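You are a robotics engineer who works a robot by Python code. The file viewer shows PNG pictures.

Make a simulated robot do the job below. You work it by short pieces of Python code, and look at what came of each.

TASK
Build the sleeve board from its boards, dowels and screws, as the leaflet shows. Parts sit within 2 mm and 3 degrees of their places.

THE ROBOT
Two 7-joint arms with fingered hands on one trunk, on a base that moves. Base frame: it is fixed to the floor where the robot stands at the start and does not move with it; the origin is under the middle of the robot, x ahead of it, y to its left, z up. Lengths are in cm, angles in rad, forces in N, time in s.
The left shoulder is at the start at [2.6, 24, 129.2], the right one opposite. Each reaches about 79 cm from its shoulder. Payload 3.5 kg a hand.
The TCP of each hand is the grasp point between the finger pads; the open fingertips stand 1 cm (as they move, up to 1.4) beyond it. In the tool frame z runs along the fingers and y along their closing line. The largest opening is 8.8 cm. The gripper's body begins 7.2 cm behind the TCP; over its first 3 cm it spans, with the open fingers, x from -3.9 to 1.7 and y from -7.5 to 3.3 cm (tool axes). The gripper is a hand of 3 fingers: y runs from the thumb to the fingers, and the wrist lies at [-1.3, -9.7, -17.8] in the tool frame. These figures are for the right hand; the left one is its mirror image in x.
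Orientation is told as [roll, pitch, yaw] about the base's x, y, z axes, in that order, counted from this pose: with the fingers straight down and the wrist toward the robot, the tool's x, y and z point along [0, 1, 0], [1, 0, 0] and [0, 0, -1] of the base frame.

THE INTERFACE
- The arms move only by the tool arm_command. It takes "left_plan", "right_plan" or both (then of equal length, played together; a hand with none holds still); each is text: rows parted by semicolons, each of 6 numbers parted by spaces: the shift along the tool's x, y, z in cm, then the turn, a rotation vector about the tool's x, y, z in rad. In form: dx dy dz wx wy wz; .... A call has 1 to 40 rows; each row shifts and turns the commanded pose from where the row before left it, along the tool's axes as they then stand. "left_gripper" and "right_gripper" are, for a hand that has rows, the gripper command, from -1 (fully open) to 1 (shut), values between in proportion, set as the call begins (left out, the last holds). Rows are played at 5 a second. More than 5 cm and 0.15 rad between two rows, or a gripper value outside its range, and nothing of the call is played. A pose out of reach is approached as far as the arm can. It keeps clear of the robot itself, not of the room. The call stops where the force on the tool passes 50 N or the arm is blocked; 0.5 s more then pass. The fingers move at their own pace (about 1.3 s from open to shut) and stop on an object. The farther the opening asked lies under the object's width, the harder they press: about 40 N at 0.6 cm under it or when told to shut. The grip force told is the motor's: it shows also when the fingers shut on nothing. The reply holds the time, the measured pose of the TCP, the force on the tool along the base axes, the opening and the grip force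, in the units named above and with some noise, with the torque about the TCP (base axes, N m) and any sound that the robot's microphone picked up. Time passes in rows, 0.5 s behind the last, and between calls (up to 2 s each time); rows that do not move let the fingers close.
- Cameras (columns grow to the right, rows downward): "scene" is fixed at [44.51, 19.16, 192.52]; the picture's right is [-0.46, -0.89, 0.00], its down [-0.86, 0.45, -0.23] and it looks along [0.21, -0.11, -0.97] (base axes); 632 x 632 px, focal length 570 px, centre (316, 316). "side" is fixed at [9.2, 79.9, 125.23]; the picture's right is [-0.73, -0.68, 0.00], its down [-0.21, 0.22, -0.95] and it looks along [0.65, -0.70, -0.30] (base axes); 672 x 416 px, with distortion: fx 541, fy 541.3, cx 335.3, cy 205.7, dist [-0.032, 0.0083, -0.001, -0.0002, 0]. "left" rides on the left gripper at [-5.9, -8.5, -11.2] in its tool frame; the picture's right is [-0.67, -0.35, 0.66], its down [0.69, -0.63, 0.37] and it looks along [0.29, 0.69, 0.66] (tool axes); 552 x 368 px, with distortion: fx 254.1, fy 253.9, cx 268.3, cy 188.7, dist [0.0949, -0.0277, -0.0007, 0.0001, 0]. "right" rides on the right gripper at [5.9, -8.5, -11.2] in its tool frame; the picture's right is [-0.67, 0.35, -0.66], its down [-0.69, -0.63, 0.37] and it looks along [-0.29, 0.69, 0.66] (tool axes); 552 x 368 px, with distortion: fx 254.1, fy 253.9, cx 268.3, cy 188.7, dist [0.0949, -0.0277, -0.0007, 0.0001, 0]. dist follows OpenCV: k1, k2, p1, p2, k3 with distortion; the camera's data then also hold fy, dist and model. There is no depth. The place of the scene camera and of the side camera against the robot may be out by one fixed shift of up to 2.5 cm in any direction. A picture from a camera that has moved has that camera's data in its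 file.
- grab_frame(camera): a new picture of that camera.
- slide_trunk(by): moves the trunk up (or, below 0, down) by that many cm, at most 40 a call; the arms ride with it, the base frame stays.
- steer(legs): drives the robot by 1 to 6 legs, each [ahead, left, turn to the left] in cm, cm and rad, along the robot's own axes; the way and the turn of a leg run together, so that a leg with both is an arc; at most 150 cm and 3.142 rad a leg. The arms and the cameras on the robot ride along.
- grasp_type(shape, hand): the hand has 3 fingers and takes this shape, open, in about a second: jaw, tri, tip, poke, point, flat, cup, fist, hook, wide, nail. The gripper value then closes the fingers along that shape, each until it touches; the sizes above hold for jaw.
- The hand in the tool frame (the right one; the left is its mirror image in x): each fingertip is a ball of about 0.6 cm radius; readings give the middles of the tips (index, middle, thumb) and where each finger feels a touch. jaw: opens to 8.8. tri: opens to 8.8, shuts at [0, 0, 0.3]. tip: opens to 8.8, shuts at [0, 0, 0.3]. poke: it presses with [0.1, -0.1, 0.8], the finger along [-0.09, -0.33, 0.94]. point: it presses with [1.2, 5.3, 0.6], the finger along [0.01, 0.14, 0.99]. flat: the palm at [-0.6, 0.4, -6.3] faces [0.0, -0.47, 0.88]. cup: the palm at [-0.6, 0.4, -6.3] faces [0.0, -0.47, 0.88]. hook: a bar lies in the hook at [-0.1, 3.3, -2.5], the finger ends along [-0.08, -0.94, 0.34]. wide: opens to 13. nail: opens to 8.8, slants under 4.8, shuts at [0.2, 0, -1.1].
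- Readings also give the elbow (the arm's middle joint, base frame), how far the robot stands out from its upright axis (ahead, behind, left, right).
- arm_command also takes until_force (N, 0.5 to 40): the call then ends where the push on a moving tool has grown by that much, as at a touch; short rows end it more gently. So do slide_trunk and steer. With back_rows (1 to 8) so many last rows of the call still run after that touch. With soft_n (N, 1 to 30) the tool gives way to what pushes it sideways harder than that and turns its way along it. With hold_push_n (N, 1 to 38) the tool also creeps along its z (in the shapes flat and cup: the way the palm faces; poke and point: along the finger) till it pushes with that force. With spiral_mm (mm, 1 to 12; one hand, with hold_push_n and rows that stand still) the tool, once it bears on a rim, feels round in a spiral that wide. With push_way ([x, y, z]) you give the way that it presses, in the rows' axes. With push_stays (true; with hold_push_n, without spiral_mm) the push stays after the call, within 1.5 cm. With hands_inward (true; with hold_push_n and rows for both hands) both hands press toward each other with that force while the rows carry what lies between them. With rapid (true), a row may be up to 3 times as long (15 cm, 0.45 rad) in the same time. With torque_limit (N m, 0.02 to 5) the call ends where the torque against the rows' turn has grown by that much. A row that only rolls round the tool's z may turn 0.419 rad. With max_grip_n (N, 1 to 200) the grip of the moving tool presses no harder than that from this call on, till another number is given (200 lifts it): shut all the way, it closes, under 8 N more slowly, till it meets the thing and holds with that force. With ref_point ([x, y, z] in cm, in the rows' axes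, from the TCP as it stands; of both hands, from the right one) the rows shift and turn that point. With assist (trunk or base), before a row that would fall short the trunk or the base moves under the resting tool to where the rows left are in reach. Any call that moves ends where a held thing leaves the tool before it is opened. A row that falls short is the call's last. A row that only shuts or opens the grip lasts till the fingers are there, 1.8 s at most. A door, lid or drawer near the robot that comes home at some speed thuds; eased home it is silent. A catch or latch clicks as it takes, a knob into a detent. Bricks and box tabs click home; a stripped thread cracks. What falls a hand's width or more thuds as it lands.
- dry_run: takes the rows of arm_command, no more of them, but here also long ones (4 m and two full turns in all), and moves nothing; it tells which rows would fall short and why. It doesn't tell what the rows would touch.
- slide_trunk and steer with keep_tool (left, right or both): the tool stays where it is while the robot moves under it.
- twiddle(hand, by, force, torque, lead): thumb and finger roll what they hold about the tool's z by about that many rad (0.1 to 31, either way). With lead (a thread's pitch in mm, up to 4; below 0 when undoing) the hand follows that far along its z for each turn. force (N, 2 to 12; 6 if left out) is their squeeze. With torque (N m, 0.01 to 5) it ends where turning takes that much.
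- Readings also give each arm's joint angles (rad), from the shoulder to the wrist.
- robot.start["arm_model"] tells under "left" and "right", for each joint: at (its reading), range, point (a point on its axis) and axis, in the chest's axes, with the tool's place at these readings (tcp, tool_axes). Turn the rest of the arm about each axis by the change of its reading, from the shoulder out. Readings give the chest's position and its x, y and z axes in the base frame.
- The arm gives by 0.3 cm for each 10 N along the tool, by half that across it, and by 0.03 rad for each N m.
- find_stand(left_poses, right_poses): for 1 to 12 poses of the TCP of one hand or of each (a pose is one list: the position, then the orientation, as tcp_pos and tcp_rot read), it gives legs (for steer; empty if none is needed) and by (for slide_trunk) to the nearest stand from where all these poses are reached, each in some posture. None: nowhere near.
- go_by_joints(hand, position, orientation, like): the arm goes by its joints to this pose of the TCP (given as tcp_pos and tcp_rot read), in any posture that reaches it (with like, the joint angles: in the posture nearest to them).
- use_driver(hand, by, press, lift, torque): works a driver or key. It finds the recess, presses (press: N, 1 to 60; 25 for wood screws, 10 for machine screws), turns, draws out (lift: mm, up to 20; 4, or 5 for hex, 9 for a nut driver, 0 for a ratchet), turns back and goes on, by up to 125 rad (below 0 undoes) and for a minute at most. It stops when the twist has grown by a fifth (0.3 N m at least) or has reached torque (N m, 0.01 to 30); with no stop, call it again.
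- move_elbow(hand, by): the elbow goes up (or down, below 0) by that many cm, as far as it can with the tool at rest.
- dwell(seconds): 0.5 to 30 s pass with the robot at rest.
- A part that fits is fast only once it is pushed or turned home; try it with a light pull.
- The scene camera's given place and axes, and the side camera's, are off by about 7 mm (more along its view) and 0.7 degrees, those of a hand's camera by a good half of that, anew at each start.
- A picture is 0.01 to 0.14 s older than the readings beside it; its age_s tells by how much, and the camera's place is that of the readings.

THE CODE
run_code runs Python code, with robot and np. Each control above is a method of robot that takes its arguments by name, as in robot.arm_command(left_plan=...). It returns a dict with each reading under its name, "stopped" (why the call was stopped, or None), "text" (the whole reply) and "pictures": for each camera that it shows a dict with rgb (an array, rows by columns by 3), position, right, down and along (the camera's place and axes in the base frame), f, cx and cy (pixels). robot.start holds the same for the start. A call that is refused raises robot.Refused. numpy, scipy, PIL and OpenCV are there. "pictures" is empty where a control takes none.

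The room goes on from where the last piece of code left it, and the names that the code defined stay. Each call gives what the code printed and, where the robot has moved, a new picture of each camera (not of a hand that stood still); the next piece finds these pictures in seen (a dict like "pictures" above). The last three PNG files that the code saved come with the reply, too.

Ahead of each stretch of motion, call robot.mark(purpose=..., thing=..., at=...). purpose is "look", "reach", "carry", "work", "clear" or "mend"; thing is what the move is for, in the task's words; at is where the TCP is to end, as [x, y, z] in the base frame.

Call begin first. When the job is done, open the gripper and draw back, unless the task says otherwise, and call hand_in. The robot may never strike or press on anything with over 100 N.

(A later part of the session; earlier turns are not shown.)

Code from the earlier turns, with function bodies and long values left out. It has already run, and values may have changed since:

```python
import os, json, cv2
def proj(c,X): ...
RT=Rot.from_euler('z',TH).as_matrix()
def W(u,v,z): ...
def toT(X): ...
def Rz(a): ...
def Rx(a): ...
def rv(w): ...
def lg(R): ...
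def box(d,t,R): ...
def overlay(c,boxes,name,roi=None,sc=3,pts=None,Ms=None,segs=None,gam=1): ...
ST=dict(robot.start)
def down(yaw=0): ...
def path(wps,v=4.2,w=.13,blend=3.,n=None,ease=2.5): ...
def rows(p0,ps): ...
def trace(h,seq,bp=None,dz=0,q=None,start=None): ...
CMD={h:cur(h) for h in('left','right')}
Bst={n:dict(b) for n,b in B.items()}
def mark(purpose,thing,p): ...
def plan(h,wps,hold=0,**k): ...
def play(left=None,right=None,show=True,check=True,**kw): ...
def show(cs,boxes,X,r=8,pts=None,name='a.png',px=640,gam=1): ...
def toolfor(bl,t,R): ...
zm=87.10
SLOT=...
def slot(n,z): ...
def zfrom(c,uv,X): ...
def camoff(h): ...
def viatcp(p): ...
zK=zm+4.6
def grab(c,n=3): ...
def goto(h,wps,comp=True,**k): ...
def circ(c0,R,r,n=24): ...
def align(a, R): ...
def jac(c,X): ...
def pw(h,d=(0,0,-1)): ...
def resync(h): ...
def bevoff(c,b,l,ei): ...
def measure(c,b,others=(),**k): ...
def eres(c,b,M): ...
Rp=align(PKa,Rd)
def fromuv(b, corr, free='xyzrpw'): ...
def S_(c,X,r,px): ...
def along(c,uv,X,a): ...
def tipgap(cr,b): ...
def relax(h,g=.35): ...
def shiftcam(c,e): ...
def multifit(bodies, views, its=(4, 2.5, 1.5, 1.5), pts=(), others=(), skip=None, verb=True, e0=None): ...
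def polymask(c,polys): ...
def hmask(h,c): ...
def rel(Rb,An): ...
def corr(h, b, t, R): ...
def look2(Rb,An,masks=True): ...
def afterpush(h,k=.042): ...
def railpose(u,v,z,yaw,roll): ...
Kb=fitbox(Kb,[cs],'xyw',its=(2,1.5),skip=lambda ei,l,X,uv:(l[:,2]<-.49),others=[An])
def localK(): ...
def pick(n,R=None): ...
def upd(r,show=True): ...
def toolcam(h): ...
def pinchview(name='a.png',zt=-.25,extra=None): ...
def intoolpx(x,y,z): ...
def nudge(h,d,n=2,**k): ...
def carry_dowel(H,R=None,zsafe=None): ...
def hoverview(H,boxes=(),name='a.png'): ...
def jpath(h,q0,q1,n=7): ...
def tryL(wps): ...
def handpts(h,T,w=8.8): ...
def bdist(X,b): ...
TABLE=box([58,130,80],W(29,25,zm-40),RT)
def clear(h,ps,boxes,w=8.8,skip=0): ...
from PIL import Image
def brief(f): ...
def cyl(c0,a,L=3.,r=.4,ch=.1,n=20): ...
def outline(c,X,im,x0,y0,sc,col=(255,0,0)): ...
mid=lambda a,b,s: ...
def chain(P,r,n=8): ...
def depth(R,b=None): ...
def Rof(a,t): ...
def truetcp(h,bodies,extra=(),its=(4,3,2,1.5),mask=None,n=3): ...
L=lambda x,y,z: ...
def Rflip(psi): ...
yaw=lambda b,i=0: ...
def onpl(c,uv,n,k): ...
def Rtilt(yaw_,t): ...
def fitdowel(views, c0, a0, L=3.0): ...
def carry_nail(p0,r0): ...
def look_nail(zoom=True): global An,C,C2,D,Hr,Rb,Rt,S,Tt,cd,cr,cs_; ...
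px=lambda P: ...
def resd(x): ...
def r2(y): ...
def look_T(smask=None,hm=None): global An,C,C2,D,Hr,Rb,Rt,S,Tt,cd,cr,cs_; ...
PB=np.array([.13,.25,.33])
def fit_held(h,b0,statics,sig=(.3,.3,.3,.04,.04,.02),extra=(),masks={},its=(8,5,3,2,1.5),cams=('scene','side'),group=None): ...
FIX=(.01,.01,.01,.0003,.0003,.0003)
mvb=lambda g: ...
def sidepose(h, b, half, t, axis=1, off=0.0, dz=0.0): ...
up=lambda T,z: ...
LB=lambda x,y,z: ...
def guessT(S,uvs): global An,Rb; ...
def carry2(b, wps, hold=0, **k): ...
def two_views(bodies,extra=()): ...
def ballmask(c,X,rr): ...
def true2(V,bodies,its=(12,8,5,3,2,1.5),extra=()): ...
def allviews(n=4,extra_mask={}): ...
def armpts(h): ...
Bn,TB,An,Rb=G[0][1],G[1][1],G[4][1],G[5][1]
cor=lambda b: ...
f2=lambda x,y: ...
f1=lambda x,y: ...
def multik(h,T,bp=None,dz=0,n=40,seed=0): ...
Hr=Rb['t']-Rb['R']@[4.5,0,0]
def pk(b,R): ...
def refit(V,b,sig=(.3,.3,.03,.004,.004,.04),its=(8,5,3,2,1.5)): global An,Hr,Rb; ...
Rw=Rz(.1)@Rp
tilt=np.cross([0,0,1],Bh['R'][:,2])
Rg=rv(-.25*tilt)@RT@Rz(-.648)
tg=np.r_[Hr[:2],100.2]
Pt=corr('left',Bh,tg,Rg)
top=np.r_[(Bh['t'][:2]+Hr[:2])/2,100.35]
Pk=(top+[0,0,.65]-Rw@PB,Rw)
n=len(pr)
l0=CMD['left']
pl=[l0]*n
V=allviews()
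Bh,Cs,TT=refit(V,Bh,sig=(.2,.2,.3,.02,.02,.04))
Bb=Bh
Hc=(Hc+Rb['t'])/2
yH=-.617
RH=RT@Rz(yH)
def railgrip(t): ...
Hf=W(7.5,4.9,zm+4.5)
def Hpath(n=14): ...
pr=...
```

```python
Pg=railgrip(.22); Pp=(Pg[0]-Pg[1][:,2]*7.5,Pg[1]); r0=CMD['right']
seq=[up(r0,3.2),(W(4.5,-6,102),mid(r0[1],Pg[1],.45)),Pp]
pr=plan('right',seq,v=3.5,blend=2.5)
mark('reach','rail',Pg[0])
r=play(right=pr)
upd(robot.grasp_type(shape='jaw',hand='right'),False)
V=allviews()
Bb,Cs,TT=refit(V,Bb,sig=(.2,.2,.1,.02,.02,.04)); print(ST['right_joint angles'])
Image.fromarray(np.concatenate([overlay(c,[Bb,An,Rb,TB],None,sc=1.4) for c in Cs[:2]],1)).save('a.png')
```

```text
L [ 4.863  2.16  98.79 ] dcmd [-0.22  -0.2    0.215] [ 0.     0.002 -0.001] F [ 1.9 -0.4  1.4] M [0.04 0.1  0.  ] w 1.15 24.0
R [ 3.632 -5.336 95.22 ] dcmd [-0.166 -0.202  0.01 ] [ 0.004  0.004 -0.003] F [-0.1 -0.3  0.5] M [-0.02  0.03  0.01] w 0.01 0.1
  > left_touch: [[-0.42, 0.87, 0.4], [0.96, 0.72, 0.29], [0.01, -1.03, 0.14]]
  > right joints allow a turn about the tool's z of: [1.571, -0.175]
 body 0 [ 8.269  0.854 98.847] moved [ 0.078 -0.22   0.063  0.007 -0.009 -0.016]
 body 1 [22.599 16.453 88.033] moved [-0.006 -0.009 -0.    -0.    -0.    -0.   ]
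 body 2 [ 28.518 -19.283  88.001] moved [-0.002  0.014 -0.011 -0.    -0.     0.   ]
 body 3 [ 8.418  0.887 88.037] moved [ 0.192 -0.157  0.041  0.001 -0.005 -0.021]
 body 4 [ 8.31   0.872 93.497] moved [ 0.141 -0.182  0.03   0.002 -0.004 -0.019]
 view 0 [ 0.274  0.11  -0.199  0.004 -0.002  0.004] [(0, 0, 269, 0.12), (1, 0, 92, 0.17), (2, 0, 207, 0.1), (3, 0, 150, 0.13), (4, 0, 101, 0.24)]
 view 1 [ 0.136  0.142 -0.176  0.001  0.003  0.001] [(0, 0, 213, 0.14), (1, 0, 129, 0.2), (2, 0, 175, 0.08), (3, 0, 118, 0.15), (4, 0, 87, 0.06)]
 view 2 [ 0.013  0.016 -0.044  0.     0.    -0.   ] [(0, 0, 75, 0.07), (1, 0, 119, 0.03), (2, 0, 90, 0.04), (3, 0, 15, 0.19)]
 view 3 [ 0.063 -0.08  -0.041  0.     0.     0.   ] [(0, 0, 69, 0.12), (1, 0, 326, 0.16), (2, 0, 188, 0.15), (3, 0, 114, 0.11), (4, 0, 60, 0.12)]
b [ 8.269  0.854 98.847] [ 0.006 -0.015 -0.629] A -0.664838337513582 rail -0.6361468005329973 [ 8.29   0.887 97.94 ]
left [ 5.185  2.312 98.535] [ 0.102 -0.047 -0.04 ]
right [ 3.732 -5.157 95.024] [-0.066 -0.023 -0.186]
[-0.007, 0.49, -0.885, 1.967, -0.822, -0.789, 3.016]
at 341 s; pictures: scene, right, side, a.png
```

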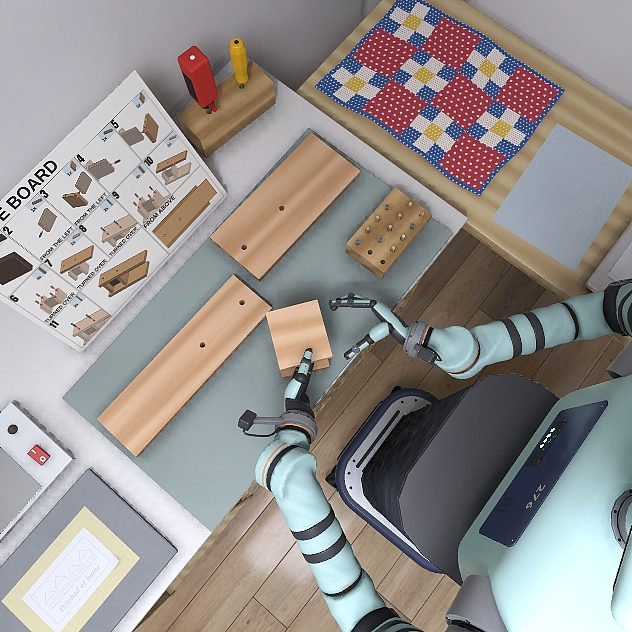

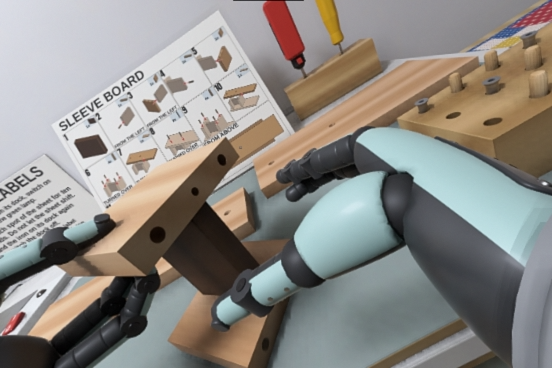

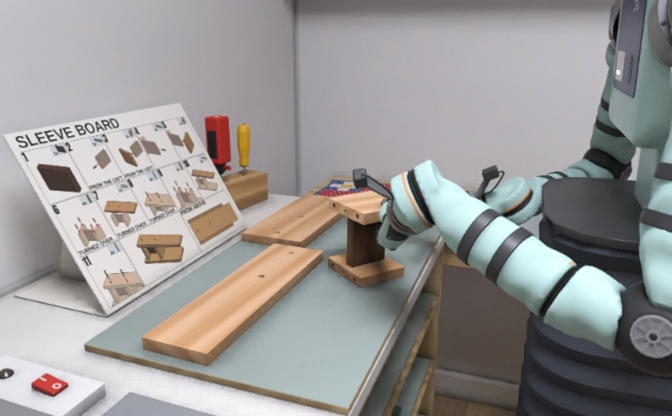

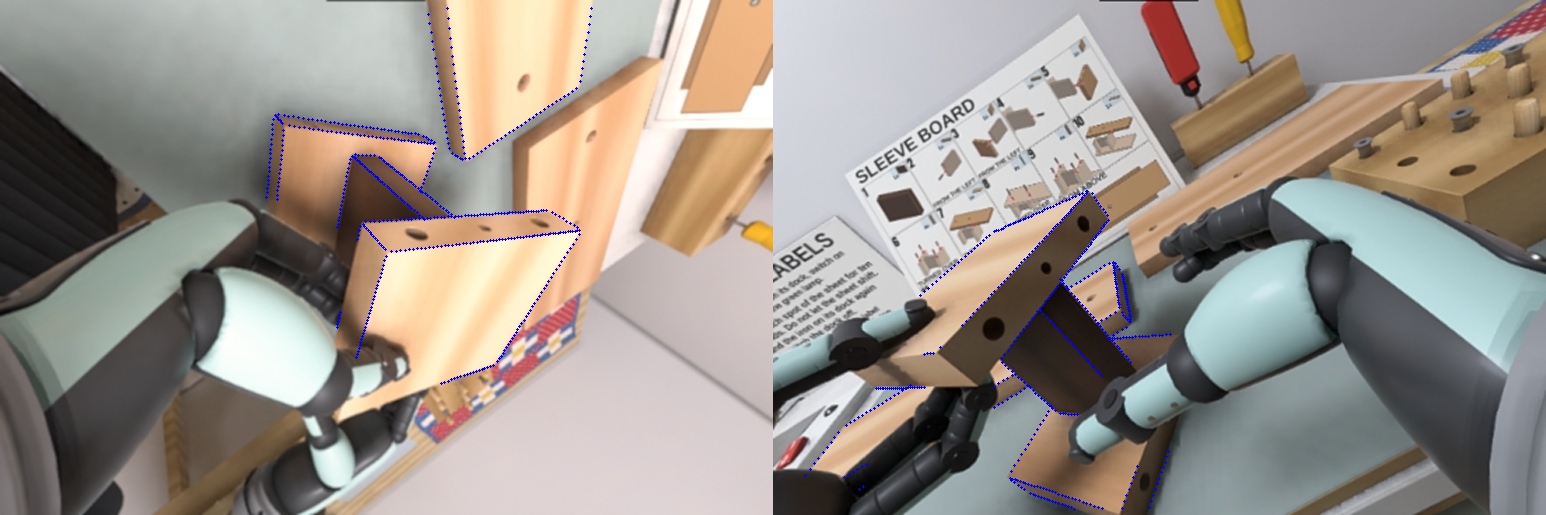

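```python
for h in TT: CMD[h]=(CMD[h][0]+.6*(TT[h][0]-CMD[h][0]),CMD[h][1])
Hc=Rb['t'].copy(); Hc[2]=93.43; yH=-.636; RH=RT@Rz(yH); Pg=railgrip(.22)
pa=plan('right',[Pg],v=2)
mark('reach','rail',Pg[0]); r=play(right=pa,right_gripper=.15,show=False)
r=play(right=[Pg]*4,right_gripper=1,max_grip_n=26,check=False)
mark('work','second post',CMD['left'][0]+[0,0,.35]); l0=CMD['left']
r=play(left=[up(l0,.2),up(l0,.4),up(l0,.4),up(l0,.4)],check=False); print(ST.get('left_mean force'),ST.get('right_mean force'))
V=allviews()
Bb,Cs,TT=refit(V,Bb,sig=(.2,.2,.2,.02,.02,.04)); print(toT(Rb['t']),toT(An['t']),(TT['right'][0]-Rb['t'])@RH)
Image.fromarray(np.concatenate([overlay(c,[Bb,An,Rb,TB],None,sc=1.4) for c in Cs[:2]],1)).save('a.png')
```

```text
L [ 4.845  2.221 98.76 ] dcmd [-0.298 -0.11   0.209] [0.    0.005 0.001] F [-0.3  1.1  1.3] M [0.08 0.14 0.03] w 1.15 24.0
R [ 8.221  0.449 93.68 ] dcmd [ 0.072 -0.205  0.087] [0.004 0.001 0.002] F [0.8 0.4 0.2] M [ 0.01 -0.01  0.  ] w 0.97 25.9
  > left_touch: [[-0.43, 0.84, 0.4], [0.92, 0.71, 0.28], [0.01, -0.99, 0.1]]
  > right_touch: [[0.52, 0.65, 0.46], [-1.01, 0.71, 0.32], [0.01, -1.1, 0.15]]
  > right joints allow a turn about the tool's z of: [1.222, -0.175]
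L [ 5.009  2.249 98.99 ] dcmd [-0.134 -0.082  0.039] [ 0.002  0.006 -0.   ] F [ 0.8 -0.4 -7.3] M [0.07 0.14 0.03] w 1.15 23.8
R [ 8.167  0.45  93.75 ] dcmd [ 0.018 -0.203  0.157] [ 0.005 -0.     0.002] F [-0.3  0.6  3.9] M [ 0.05 -0.02  0.02] w 0.92 25.9
  > left_touch: [[-0.51, 0.83, 0.4], [0.9, 0.84, 0.34], [0.01, -1.02, 0.1]]
  > right_touch: [[0.47, 0.74, 0.46], [-0.98, 0.65, 0.25], [0.13, -1.09, 0.18]]
  > left joints allow a turn about the tool's z of: [6.283, -1.396]
[0.53, 0.53, -5.6] [-0.75, -0.21, 3.84]
 body 0 [ 8.323  0.943 98.873] moved [0.054 0.089 0.026 0.007 0.03  0.03 ]
 body 1 [22.603 16.456 88.039] moved [-0.002 -0.006  0.005 -0.    -0.    -0.   ]
 body 2 [ 28.519 -19.288  88.001] moved [-0.001  0.009 -0.011 -0.    -0.     0.   ]
 body 3 [ 8.223  1.047 88.085] moved [-0.195  0.16   0.049  0.002  0.005  0.037]
 body 4 [ 8.184  1.024 93.499] moved [-0.126  0.152  0.002 -0.001  0.002  0.035]
 view 0 [ 0.129  0.014 -0.222  0.005 -0.006  0.003] [(0, 0, 206, 0.12), (1, 0, 92, 0.25), (2, 0, 203, 0.09), (3, 0, 150, 0.15), (4, 0, 105, 0.18)]
 view 1 [ 0.01   0.061 -0.101  0.001  0.004  0.001] [(0, 0, 276, 0.09), (1, 0, 46, 0.13), (2, 0, 170, 0.09), (3, 0, 71, 0.22), (4, 0, 20, 0.17)]
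 view 2 [ 0.005 -0.006 -0.039  0.    -0.    -0.   ] [(0, 0, 56, 0.08), (1, 0, 120, 0.05), (2, 0, 90, 0.06), (3, 0, 12, 0.3)]
 view 3 [ 0.056 -0.066 -0.046  0.    -0.     0.   ] [(0, 0, 61, 0.13), (1, 0, 326, 0.17), (2, 0, 188, 0.16), (3, 0, 109, 0.31), (4, 0, 61, 0.26)]
b [ 8.323  0.943 98.873] [ 0.004  0.017 -0.599] A -0.6282048973931872 rail -0.6011858600203417 [ 8.174  1.043 97.94 ]
left [ 5.223  2.307 98.697] [ 0.08  -0.024 -0.254]
right [ 8.144  0.54  93.606] [-0.005 -0.113  0.013]
[ 8.184  1.024 93.499] [ 8.223  1.047 88.085] [ 0.255 -0.413  0.107]
at 346 s; pictures: scene, right, side, a.png
```

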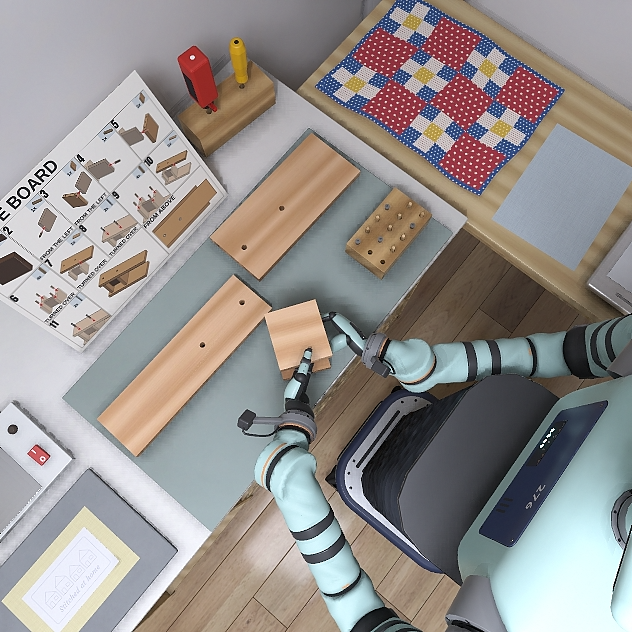

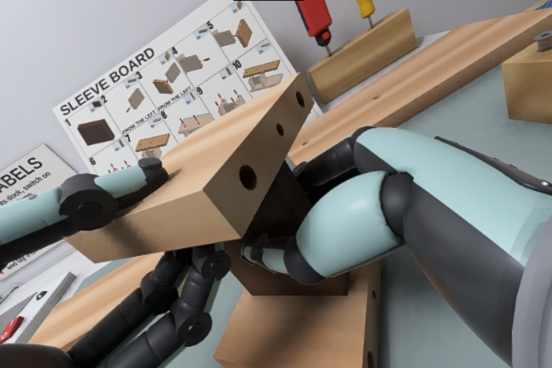

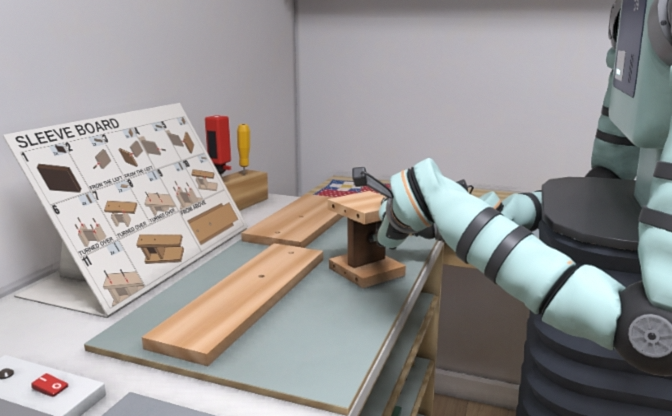

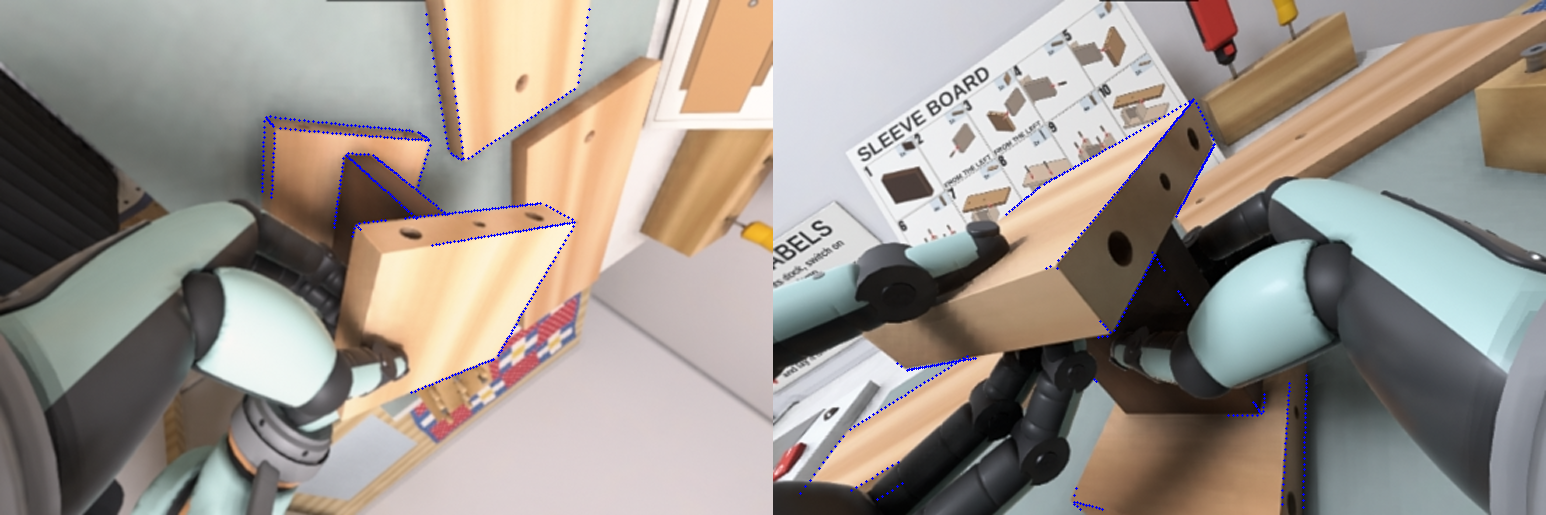

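```python
CMD['right']=(CMD['right'][0]+.6*(TT['right'][0]-[0,0,.1]-CMD['right'][0]),CMD['right'][1])
Hc=Rb['t']-[0,0,.08]; yH=-.605; RH=RT@Rz(yH); g0=CMD['right']; H0=(Hc.copy(),RH.copy())
l1=up(l0,.1); pl=[l1]*2+path([l1,(l1[0]-l1[1][:,2]*8,l1[1]),(W(-3,22,101),l1[1])],v=3,blend=2)
hp=path([(Hc,RH),(Hc+[0,0,1.0],RH)]+Hpath(8),v=2.5,w=.11,blend=.6)
pr=[g0]*7+[(p+R@RH.T@(g0[0]-Hc),R@RH.T@g0[1]) for p,R in hp]
print(len(pl),len(pr))
mark('carry','posts and rail',pr[-1][0])
r=play(left=pl,right=pr,left_gripper=-.2)
def Hparts(p,R):   # R: x along the posts' 10 cm, z from post A to post B
    return [box([10,9,1.8],p+R@[0,0,-5.4],R),box([1.8,7,9],p,R),box([10,9,1.8],p+R@[0,0,5.4],R)]
HP=Hparts(*hp[-1]); V=allviews()
Image.fromarray(np.concatenate([overlay(V[h],HP+[TB],None,sc=1.4) for h in('left','right')],1)).save('a.png')
```

```text
12 26
L [ -3.11   22.001 101.3  ] dcmd [-0.11   0.001  0.3  ] [0.001 0.007 0.001] F [ 0.1 -0.1  0.7] M [-0.02  0.01 -0.02] w 5.2 0.0
R [ 7.768  4.956 93.05 ] dcmd [ 0.046 -0.059  0.155] [ 0.001 -0.002 -0.003] F [ 0.5  0.8 -3.2] M [-0.    0.02  0.01] w 0.81 25.7
  > right_touch: [[0.39, 0.68, 0.37], [-0.82, 0.75, 0.3], [-0.18, -1.07, 0.22]]
  > left joints allow a turn about the tool's z of: [2.618, -1.047]
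  > right joints allow a turn about the tool's z of: [0.349, -2.618]
at 352 s; pictures: scene, right, left, side, a.png
```

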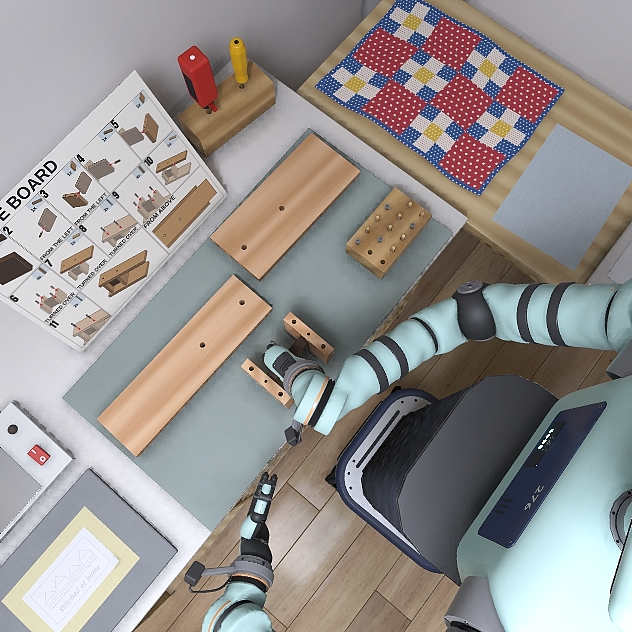

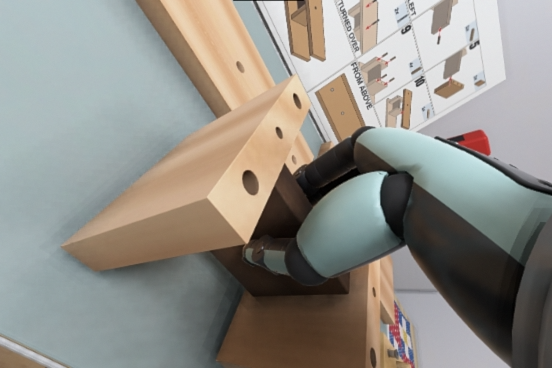

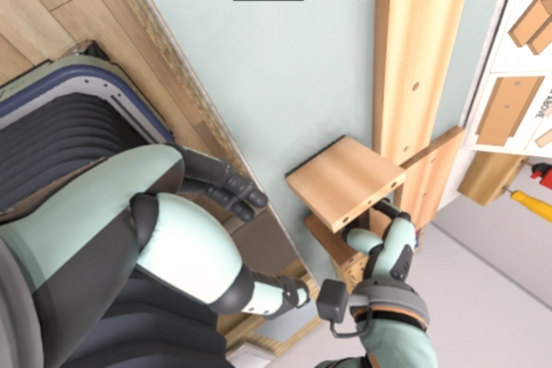

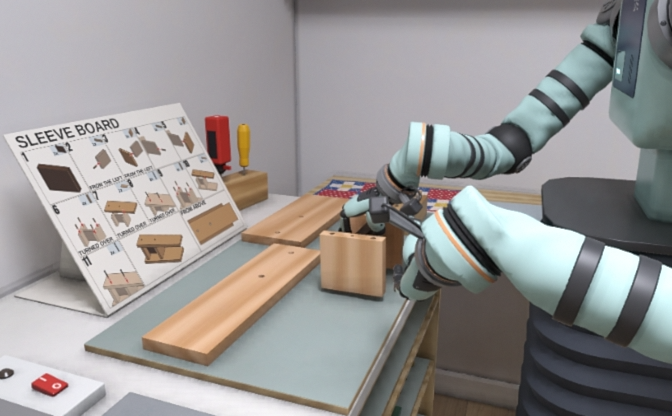

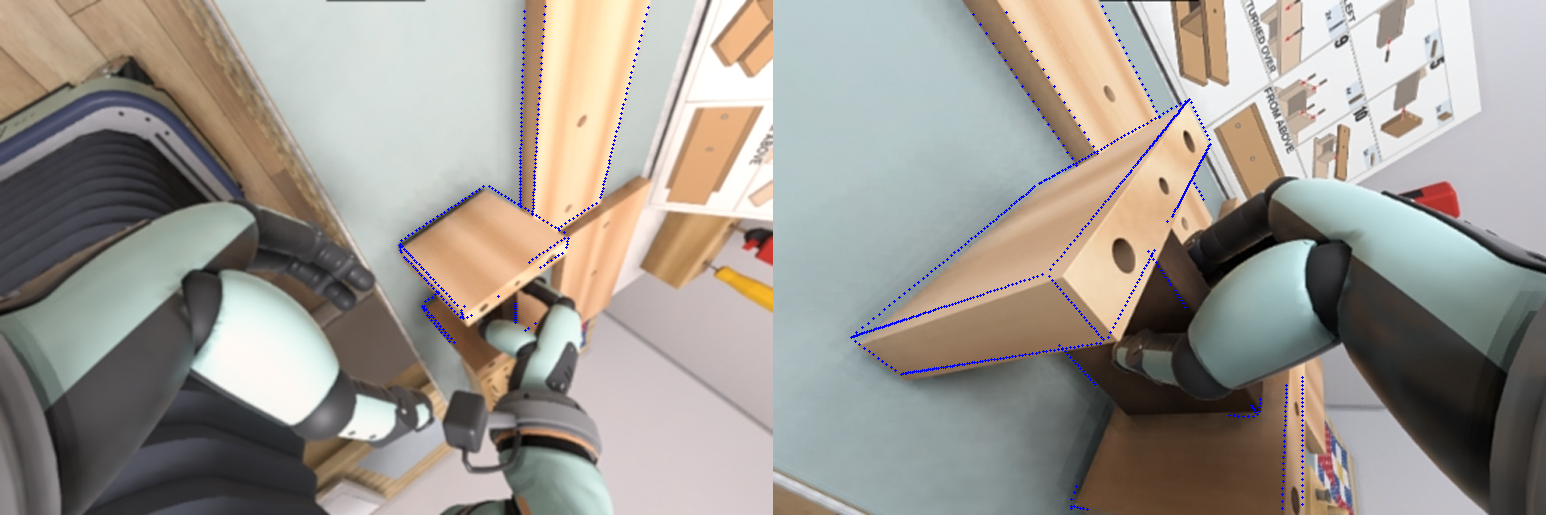

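```python
def fitH(V,HP,sig=(.3,.3,.3,.03,.03,.03),tw=.01,its=(6,4,3,2,1.5),statics=None,verb=True):
    st=[(b,[b],FIX) for b in (statics or [TB,Bst['F']])]
    G,Cs,TT=true2(V,[(HP[1],HP,sig)]+st,its=its); HP=G[0][1:]
    if tw:
        G,Cs,TT=true2(V,[(b,[b],(.03,.03,.03,.002,tw,.002)) for b in HP]+st,its=(2,1.5)); HP=[g[1] for g in G[:3]]
    for b in HP: print(' part',toT(b['t']),lg(RT.T@b['R']@Rx(np.pi/2)))
    for h in TT: print(h,toT(TT[h][0]),(TT[h][0]-CMD[h][0])@RT)
    return HP,Cs,TT
HP[0]['R']=HP[0]['R']@Rz(-.027)
HP,Cs,TT=fitH(V,HP)
Image.fromarray(np.concatenate([overlay(c,HP+[TB],None,sc=1.4) for c in Cs[:2]],1)).save('a.png')
```

```text
body 0 [ 7.542  4.767 92.597] moved [ 0.042 -0.133  0.084 -0.005  0.027  0.01 ]
 body 1 [22.599 16.463 88.042] moved [-0.006  0.001  0.009 -0.    -0.    -0.   ]
 body 2 [ 28.521 -19.294  88.008] moved [ 0.001  0.003 -0.005 -0.    -0.     0.   ]
 view 0 [ 0.182  0.002 -0.247  0.003 -0.002  0.   ] [(0, 0, 9, 0.06), (0, 1, 13, 0.06), (0, 2, 151, 0.14), (1, 0, 146, 0.17), (2, 0, 106, 0.09)]
 view 1 [-0.012  0.058  0.067  0.001 -0.001 -0.002] [(0, 0, 71, 0.29), (0, 1, 40, 0.2), (0, 2, 453, 0.12), (1, 0, 64, 0.1), (2, 0, 49, 0.11)]
 view 2 [ 0.011  0.003 -0.03   0.     0.     0.   ] [(0, 0, 83, 0.07), (0, 1, 28, 0.1), (0, 2, 40, 0.08), (1, 0, 120, 0.04), (2, 0, 89, 0.05)]
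 view 3 [ 0.066 -0.06  -0.021  0.     0.     0.   ] [(0, 0, 1, 0.17), (0, 2, 111, 0.08), (1, 0, 320, 0.16), (2, 0, 166, 0.14)]
 body 0 [ 7.395 -0.619 92.617] moved [-0.012  0.012 -0.01  -0.001 -0.008 -0.   ]
 body 1 [ 7.569  4.771 92.569] moved [ 0.028  0.004 -0.028 -0.    -0.003  0.001]
 body 2 [ 7.676 10.153 92.602] moved [-0.    -0.013  0.034 -0.003 -0.004 -0.   ]
 body 3 [22.598 16.462 88.043] moved [-0.007 -0.     0.009 -0.    -0.    -0.   ]
 body 4 [ 28.521 -19.294  88.008] moved [ 0.     0.003 -0.005 -0.    -0.     0.   ]
 view 0 [ 0.172 -0.089 -0.244  0.003 -0.002  0.001] [(0, 0, 7, 0.09), (1, 0, 13, 0.09), (2, 0, 150, 0.08), (3, 0, 145, 0.18), (4, 0, 105, 0.07)]
 view 1 [ 0.005  0.025  0.025  0.001 -0.002 -0.002] [(0, 0, 70, 0.11), (1, 0, 44, 0.09), (2, 0, 448, 0.15), (3, 0, 63, 0.07), (4, 0, 48, 0.1)]
 view 2 [ 0.009  0.009 -0.032  0.    -0.     0.   ] [(0, 0, 81, 0.1), (1, 0, 28, 0.11), (2, 0, 40, 0.1), (3, 0, 120, 0.04), (4, 0, 89, 0.05)]
 view 3 [ 0.062 -0.057 -0.013  0.     0.     0.   ] [(0, 0, 1, 0.05), (2, 0, 111, 0.13), (3, 0, 320, 0.17), (4, 0, 165, 0.15)]
 part [ 7.395 -0.619 92.617] [-0.006 -0.008 -0.025]
 part [ 7.569  4.771 92.569] [-0.005  0.024 -0.024]
 part [ 7.676 10.153 92.602] [-0.008  0.023 -0.025]
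left [ -2.904  21.94  101.01 ] [ 0.096 -0.06   0.01 ]
right [ 7.768  4.967 93.083] [ 0.045 -0.047  0.188]
at 352 s; pictures: a.png
```

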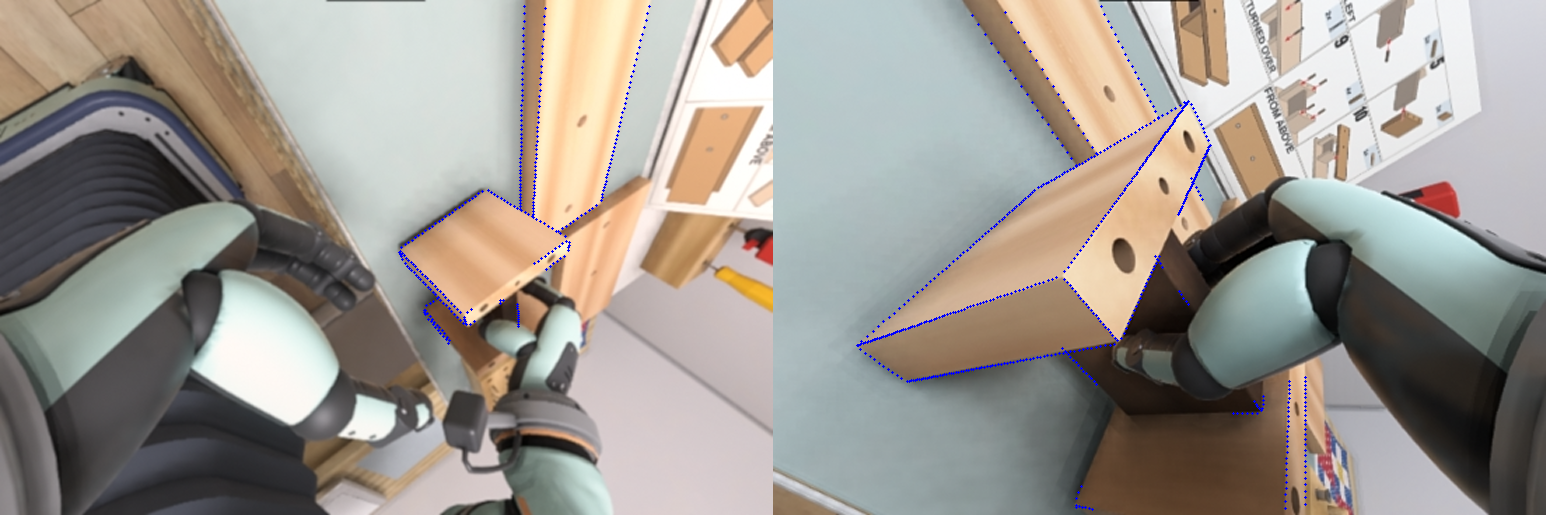

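```python
CMD['right']=(CMD['right'][0]+.7*(TT['right'][0]-CMD['right'][0]),CMD['right'][1])
Pt=corr('right',HP[1],W(7.5,4.85,zm+4.5),RT@Rz(-.03)@Rx(-np.pi/2))
pr=[(CMD['right'][0]+.4*(Pt[0]-CMD['right'][0]),mid(CMD['right'][1],Pt[1],.6)),up(Pt,.25),Pt,up(Pt,-.25),up(Pt,-.5),up(Pt,-.7),up(Pt,-.7),up(Pt,-.7)]
mark('carry','posts and rail',Pt[0])
r=play(right=pr,check=False); print(ST.get('right_mean force'))
V=allviews(); HP=Hparts(W(7.5,4.85,zm+4.5),RT@Rz(-.03)@Rx(-np.pi/2)); HP[0]['R']=HP[0]['R']@Rz(-.015)
HP,Cs,TT=fitH(V,HP,tw=.02)
Image.fromarray(np.concatenate([overlay(c,HP+[TB],None,sc=1.4) for c in Cs[:2]],1)).save('a.png')
```

```text
L [ -3.264  22.023 101.26 ] dcmd [-0.264  0.023  0.26 ] [ 0.001  0.006 -0.001] F [ 0.3 -0.2 -0.2] M [0.04 0.02 0.01] w 5.2 0.0
R [ 7.558  5.099 91.98 ] dcmd [-0.117  0.042  0.603] [-0.    -0.004 -0.   ] F [-1.  -1.5 10.1] M [-0.01  0.02  0.  ] w 0.91 26.3
  > right_touch: [[0.32, 0.74, 0.43], [-0.79, 0.69, 0.37], [-0.15, -1.16, 0.14]]
  > right joints allow a turn about the tool's z of: [0.349, -2.618]
[-0.14, -1.3, 10.51]
 body 0 [ 7.434  4.817 91.602] moved [-0.066 -0.033 -0.012 -0.002 -0.001  0.015]
 body 1 [22.6   16.462 88.043] moved [-0.005  0.     0.01  -0.    -0.     0.   ]
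 body 2 [ 28.52  -19.293  88.007] moved [-0.001  0.004 -0.006 -0.    -0.     0.   ]
 view 0 [ 0.199 -0.06  -0.19   0.002 -0.002  0.002] [(0, 0, 8, 0.12), (0, 1, 13, 0.12), (0, 2, 144, 0.11), (1, 0, 147, 0.12), (2, 0, 120, 0.08)]
 view 1 [ 0.112 -0.    -0.022  0.001 -0.001 -0.002] [(0, 0, 65, 0.28), (0, 1, 27, 0.13), (0, 2, 450, 0.15), (1, 0, 61, 0.12), (2, 0, 55, 0.11)]
 view 2 [ 0.006  0.007 -0.031  0.    -0.     0.   ] [(0, 0, 87, 0.16), (0, 1, 35, 0.22), (0, 2, 39, 0.05), (1, 0, 120, 0.04), (2, 0, 89, 0.05)]
 view 3 [ 0.065 -0.065 -0.02   0.     0.     0.   ] [(0, 0, 1, 0.19), (0, 1, 1, 1.05), (0, 2, 112, 0.19), (1, 0, 322, 0.16), (2, 0, 181, 0.14)]
 body 0 [ 7.339 -0.58  91.59 ] moved [-0.013  0.002 -0.023 -0.     0.012 -0.001]
 body 1 [ 7.447  4.827 91.57 ] moved [ 0.013  0.01  -0.032  0.     0.008  0.   ]
 body 2 [ 7.51  10.212 91.627] moved [-0.005 -0.004  0.036 -0.002 -0.004  0.001]
 body 3 [22.6   16.461 88.044] moved [-0.004 -0.001  0.011 -0.    -0.     0.   ]
 body 4 [ 28.52  -19.293  88.008] moved [-0.001  0.003 -0.005 -0.    -0.     0.   ]
 view 0 [ 0.185 -0.11  -0.185  0.003 -0.002  0.003] [(0, 0, 8, 0.07), (1, 0, 12, 0.11), (2, 0, 146, 0.12), (3, 0, 147, 0.12), (4, 0, 120, 0.05)]
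 view 1 [ 0.109 -0.008 -0.032  0.001 -0.001 -0.003] [(0, 0, 66, 0.16), (1, 0, 36, 0.05), (2, 0, 445, 0.16), (3, 0, 61, 0.1), (4, 0, 55, 0.11)]
 view 2 [ 0.014  0.011 -0.039  0.    -0.    -0.   ] [(0, 0, 88, 0.14), (1, 0, 34, 0.21), (2, 0, 39, 0.04), (3, 0, 119, 0.04), (4, 0, 89, 0.05)]
 view 3 [ 0.059 -0.059 -0.01   0.     0.001  0.   ] [(0, 0, 1, 0.25), (1, 0, 1, 0.87), (2, 0, 115, 0.26), (3, 0, 322, 0.15), (4, 0, 180, 0.15)]
 part [ 7.339 -0.58  91.59 ] [-0.002 -0.004 -0.016]
 part [ 7.447  4.827 91.57 ] [-0.002  0.007 -0.015]
 part [ 7.51  10.212 91.627] [-0.004 -0.005 -0.014]
left [ -3.023  21.933 101.04 ] [-0.023 -0.067  0.04 ]
right [ 7.65   5.07  91.951] [-0.025  0.013  0.574]
at 355 s; pictures: scene, right, side, a.png
```

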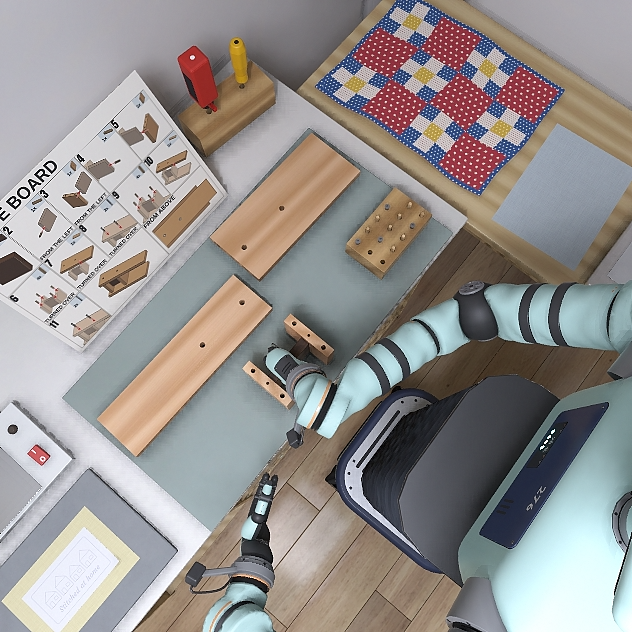

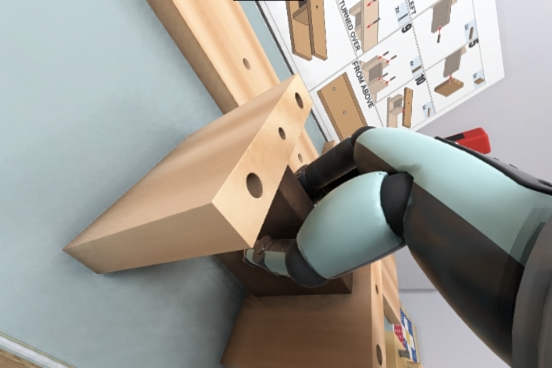

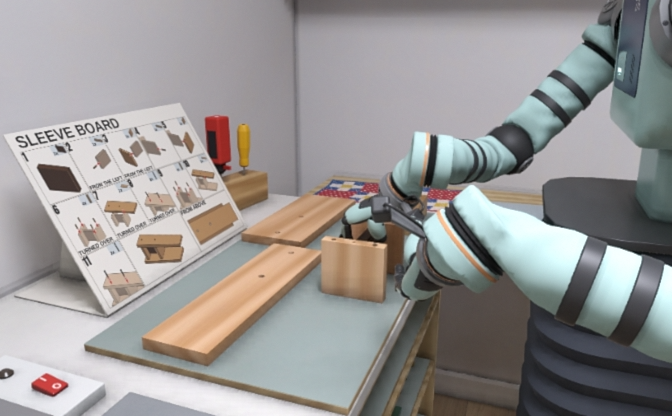

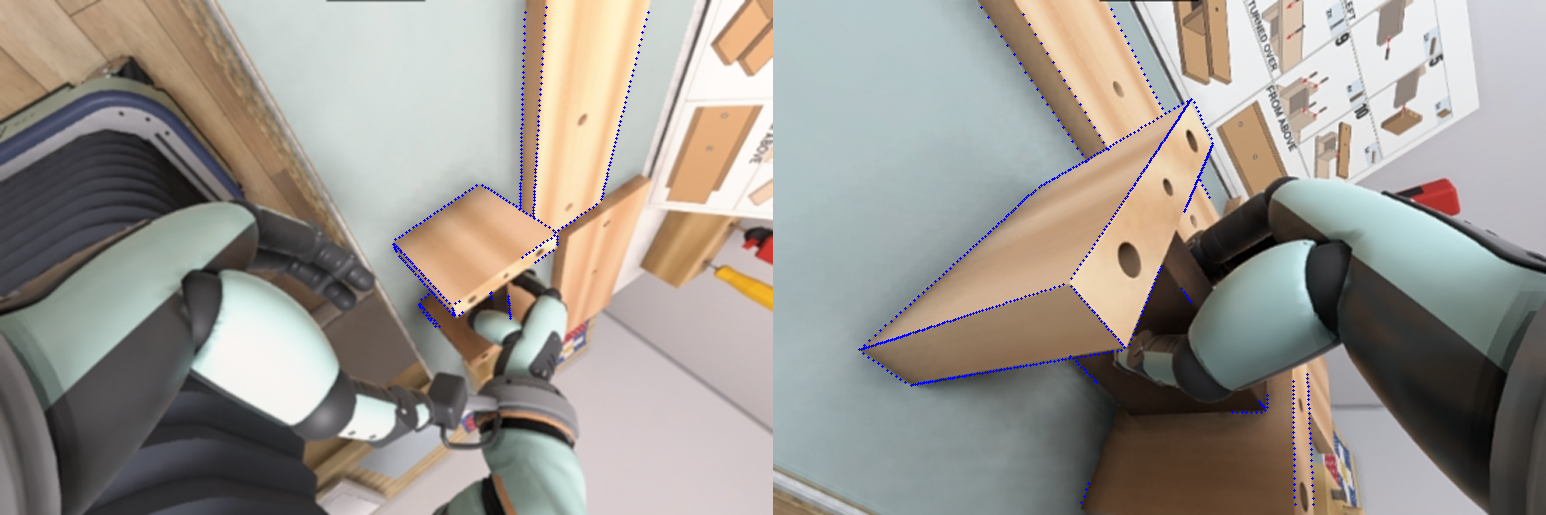

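```python
print({k:np.round(toT(slot(k,zK)),2).tolist() for k in SLOT},Kb['d'],zK)
P=np.array([slot(k,zK+(1.35 if k[0]=='d' else .87)) for k in SLOT])
o=overlay(Cs[2],[Kb],None,roi=(335,175,445,290),sc=7,pts=P)
for k,p in zip(SLOT,proj(Cs[2],P)): cv2.putText(o,k,(int((p[0]-335)*7+12),int((p[1]-175)*7)),0,.6,(255,255,255),2)
Image.fromarray(o).save('k.png')
```

```text
{'d0': [6.09, -20.45, 91.71], 'd1': [9.09, -20.47, 91.71], 's0': [12.09, -20.49, 91.71], 'd2': [6.07, -23.45, 91.71], 's1': [9.07, -23.47, 91.71], 'd4': [12.07, -23.49, 91.71], 'd3': [6.05, -26.45, 91.71], 'd6': [9.05, -26.47, 91.71], 'd5': [12.05, -26.49, 91.71], 's3': [6.03, -29.45, 91.71], 'd7': [9.03, -29.47, 91.71], 's2': [12.03, -29.49, 91.71], 'd9': [6.01, -32.45, 91.71], 'd8': [9.01, -32.47, 91.71]} [ 9.007 15.003  4.597] 91.71347608714868
at 355 s; pictures: k.png
```

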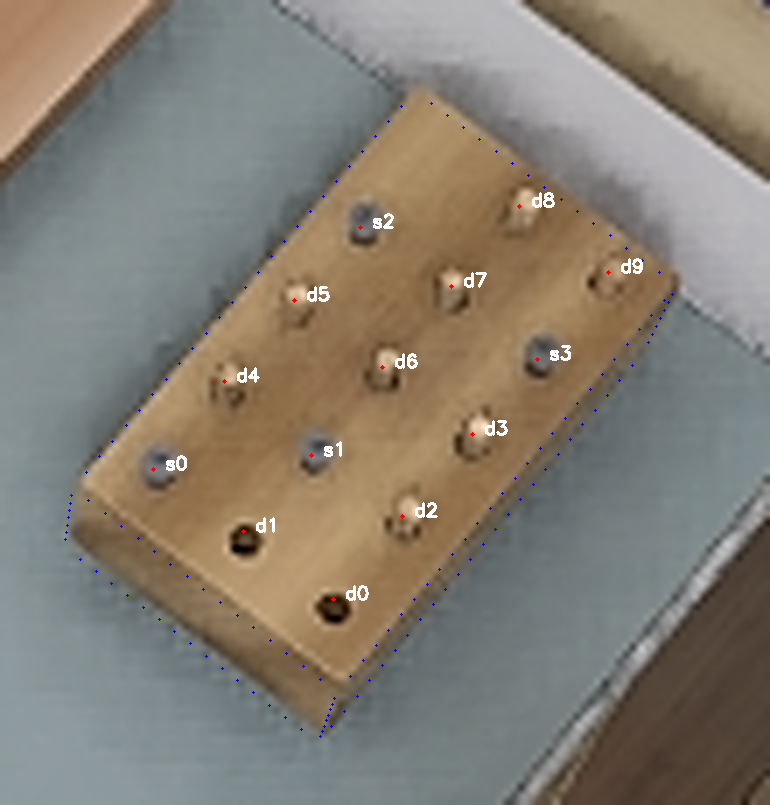

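```python
for h in TT: CMD[h]=(CMD[h][0]+(.6*(TT[h][0]-CMD[h][0]) if h=='left' else 0),CMD[h][1])
RD=down(.785); PINCH=np.array([.03,0,0]); zP=zK+1.35-.25
def over(n,dz): p=slot(n,zP+dz); return p-RD@PINCH,RD
Mx=np.diag([-1.,1,1]); RpL=RT@np.diag([1.,-1,1])@RT.T@Rp@Mx; PBL=PB*[-1,1,1]; print(np.linalg.det(RpL),RpL.T@RT)
RLp=Rz(-.5)@RpL; Lw=(W(7.5,21,102),RLp)
g0=CMD['right']; g1=up(g0,.55)
pr=[g1]*3+path([g1,(g1[0]+RT@[0,.8,9],mid(g1[1],RD,.1)),(W(6.5,-12,102),mid(g1[1],RD,.6)),over('d2',4)],v=4,blend=3)
pl=plan('left',[(W(2,23,103),mid(CMD['left'][1],RLp,.5)),Lw],blend=2,w=.14); print(len(pl),len(pr))
clear('right',pr[3:],dict(A=HP[0],rail=HP[1],B=HP[2],K=Kb),w=3.5); clear('left',pl,dict(B=HP[2],top=TB),w=0)
mark('reach','dowel',over('d2',0)[0])
upd(robot.grasp_type(shape='poke',hand='left'),False)
r=play(left=pl,right=pr,right_gripper=.2)
upd(robot.grasp_type(shape='tri',hand='right'),False); print(ST['right_fingertips'],ST['left_fingertips'])
V=allviews(); HP,Cs,TT=fitH(V,HP,sig=(.2,.2,.02,.003,.005,.02),tw=.02)
```

```text
1.0 [[ 0.015  0.996 -0.09 ]
 [ 0.944  0.015  0.33 ]
 [ 0.33  -0.09  -0.94 ]]
22 16
right {'A': (3.2, 'row', 0, 'pt', 1), 'rail': (0.4, 'row', 0, 'pt', 7), 'B': (2.0, 'row', 0, 'pt', 8), 'K': (4.2, 'row', 12, 'pt', 0)}
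left {'B': (10.2, 'row', 21, 'pt', 0), 'top': (15.3, 'row', 21, 'pt', 1)}
L [  7.369  20.936 102.2  ] dcmd [-0.131 -0.064  0.2  ] [-0.003  0.009 -0.005] F [-0.7 -0.   0.2] M [0.   0.01 0.01] w 0.01 0.0
R [  5.937 -23.811  96.96 ] dcmd [-0.157 -0.337  0.147] [ 0.004 -0.003 -0.006] F [ 0.2 -0.2  0.1] M [0.   0.   0.01] w 3.57 0.0
  > left joints allow a turn about the tool's z of: [4.538, -1.222]
  > right joints allow a turn about the tool's z of: [2.094, -4.363]
[[0.72, 4.72, 0.39], [-0.67, 4.93, 0.29], [-0.04, -4.91, 0.12]] [[-0.25, -0.02, 0.27], [0.86, -0.26, -3.88], [-0.47, -0.35, -3.39]]
 body 0 [ 7.428  4.846 91.588] moved [-0.019  0.019  0.018 -0.001  0.005 -0.001]
 body 1 [22.601 16.452 88.036] moved [-0.004 -0.01   0.002  0.    -0.     0.   ]
 body 2 [ 28.519 -19.285  88.01 ] moved [-0.002  0.012 -0.002 -0.    -0.     0.   ]
 view 0 [ 0.117 -0.119 -0.219  0.001 -0.003  0.001] [(0, 0, 98, 0.21), (0, 1, 92, 0.07), (0, 2, 242, 0.15), (1, 0, 173, 0.17), (2, 0, 192, 0.08)]
 view 1 [ 0.148  0.273 -0.016  0.     0.    -0.002] [(0, 0, 65, 0.15), (1, 0, 115, 0.17), (2, 0, 147, 0.11)]
 view 2 [ 0.009  0.019 -0.041  0.    -0.    -0.   ] [(0, 0, 124, 0.18), (0, 1, 78, 0.25), (0, 2, 93, 0.16), (1, 0, 121, 0.03), (2, 0, 89, 0.05)]
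 view 3 [ 0.063 -0.064 -0.016  0.     0.     0.   ] [(0, 0, 51, 0.18), (0, 1, 38, 0.12), (0, 2, 140, 0.23), (1, 0, 322, 0.16), (2, 0, 119, 0.16)]
 body 0 [ 7.31  -0.55  91.642] moved [-0.004  0.011  0.03   0.001  0.    -0.   ]
 body 1 [ 7.415  4.831 91.586] moved [-0.013 -0.015 -0.002  0.     0.007 -0.   ]
 body 2 [ 7.492 10.242 91.628] moved [-0.006  0.012 -0.015  0.003 -0.001  0.002]
 body 3 [22.603 16.449 88.037] moved [-0.002 -0.013  0.004  0.    -0.    -0.   ]
 body 4 [ 28.52  -19.283  88.011] moved [-0.001  0.014 -0.002 -0.    -0.     0.   ]
 view 0 [ 0.068 -0.062 -0.125  0.002 -0.002  0.002] [(0, 0, 98, 0.26), (1, 0, 91, 0.05), (2, 0, 247, 0.14), (3, 0, 182, 0.16), (4, 0, 192, 0.07)]
 view 1 [ 0.146  0.275 -0.003  0.     0.    -0.002] [(0, 0, 69, 0.11), (3, 0, 115, 0.16), (4, 0, 148, 0.11)]
 view 2 [ 0.01   0.019 -0.04   0.    -0.    -0.   ] [(0, 0, 124, 0.17), (1, 0, 78, 0.14), (2, 0, 93, 0.15), (3, 0, 121, 0.04), (4, 0, 89, 0.05)]
 view 3 [ 0.064 -0.064 -0.013  0.     0.001  0.   ] [(0, 0, 51, 0.2), (1, 0, 38, 0.11), (2, 0, 140, 0.21), (3, 0, 322, 0.17), (4, 0, 119, 0.17)]
 part [ 7.31  -0.55  91.642] [-0.002  0.001 -0.017]
 part [ 7.415  4.831 91.586] [-0.002  0.019 -0.016]
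 part [ 7.492 10.242 91.628] [-0.002 -0.001 -0.014]
left [  7.454  20.909 102.106] [-0.046 -0.091  0.106]
right [  6.077 -23.536  96.963] [-0.017 -0.062  0.15 ]
at 363 s; pictures: scene, right, left, side
```

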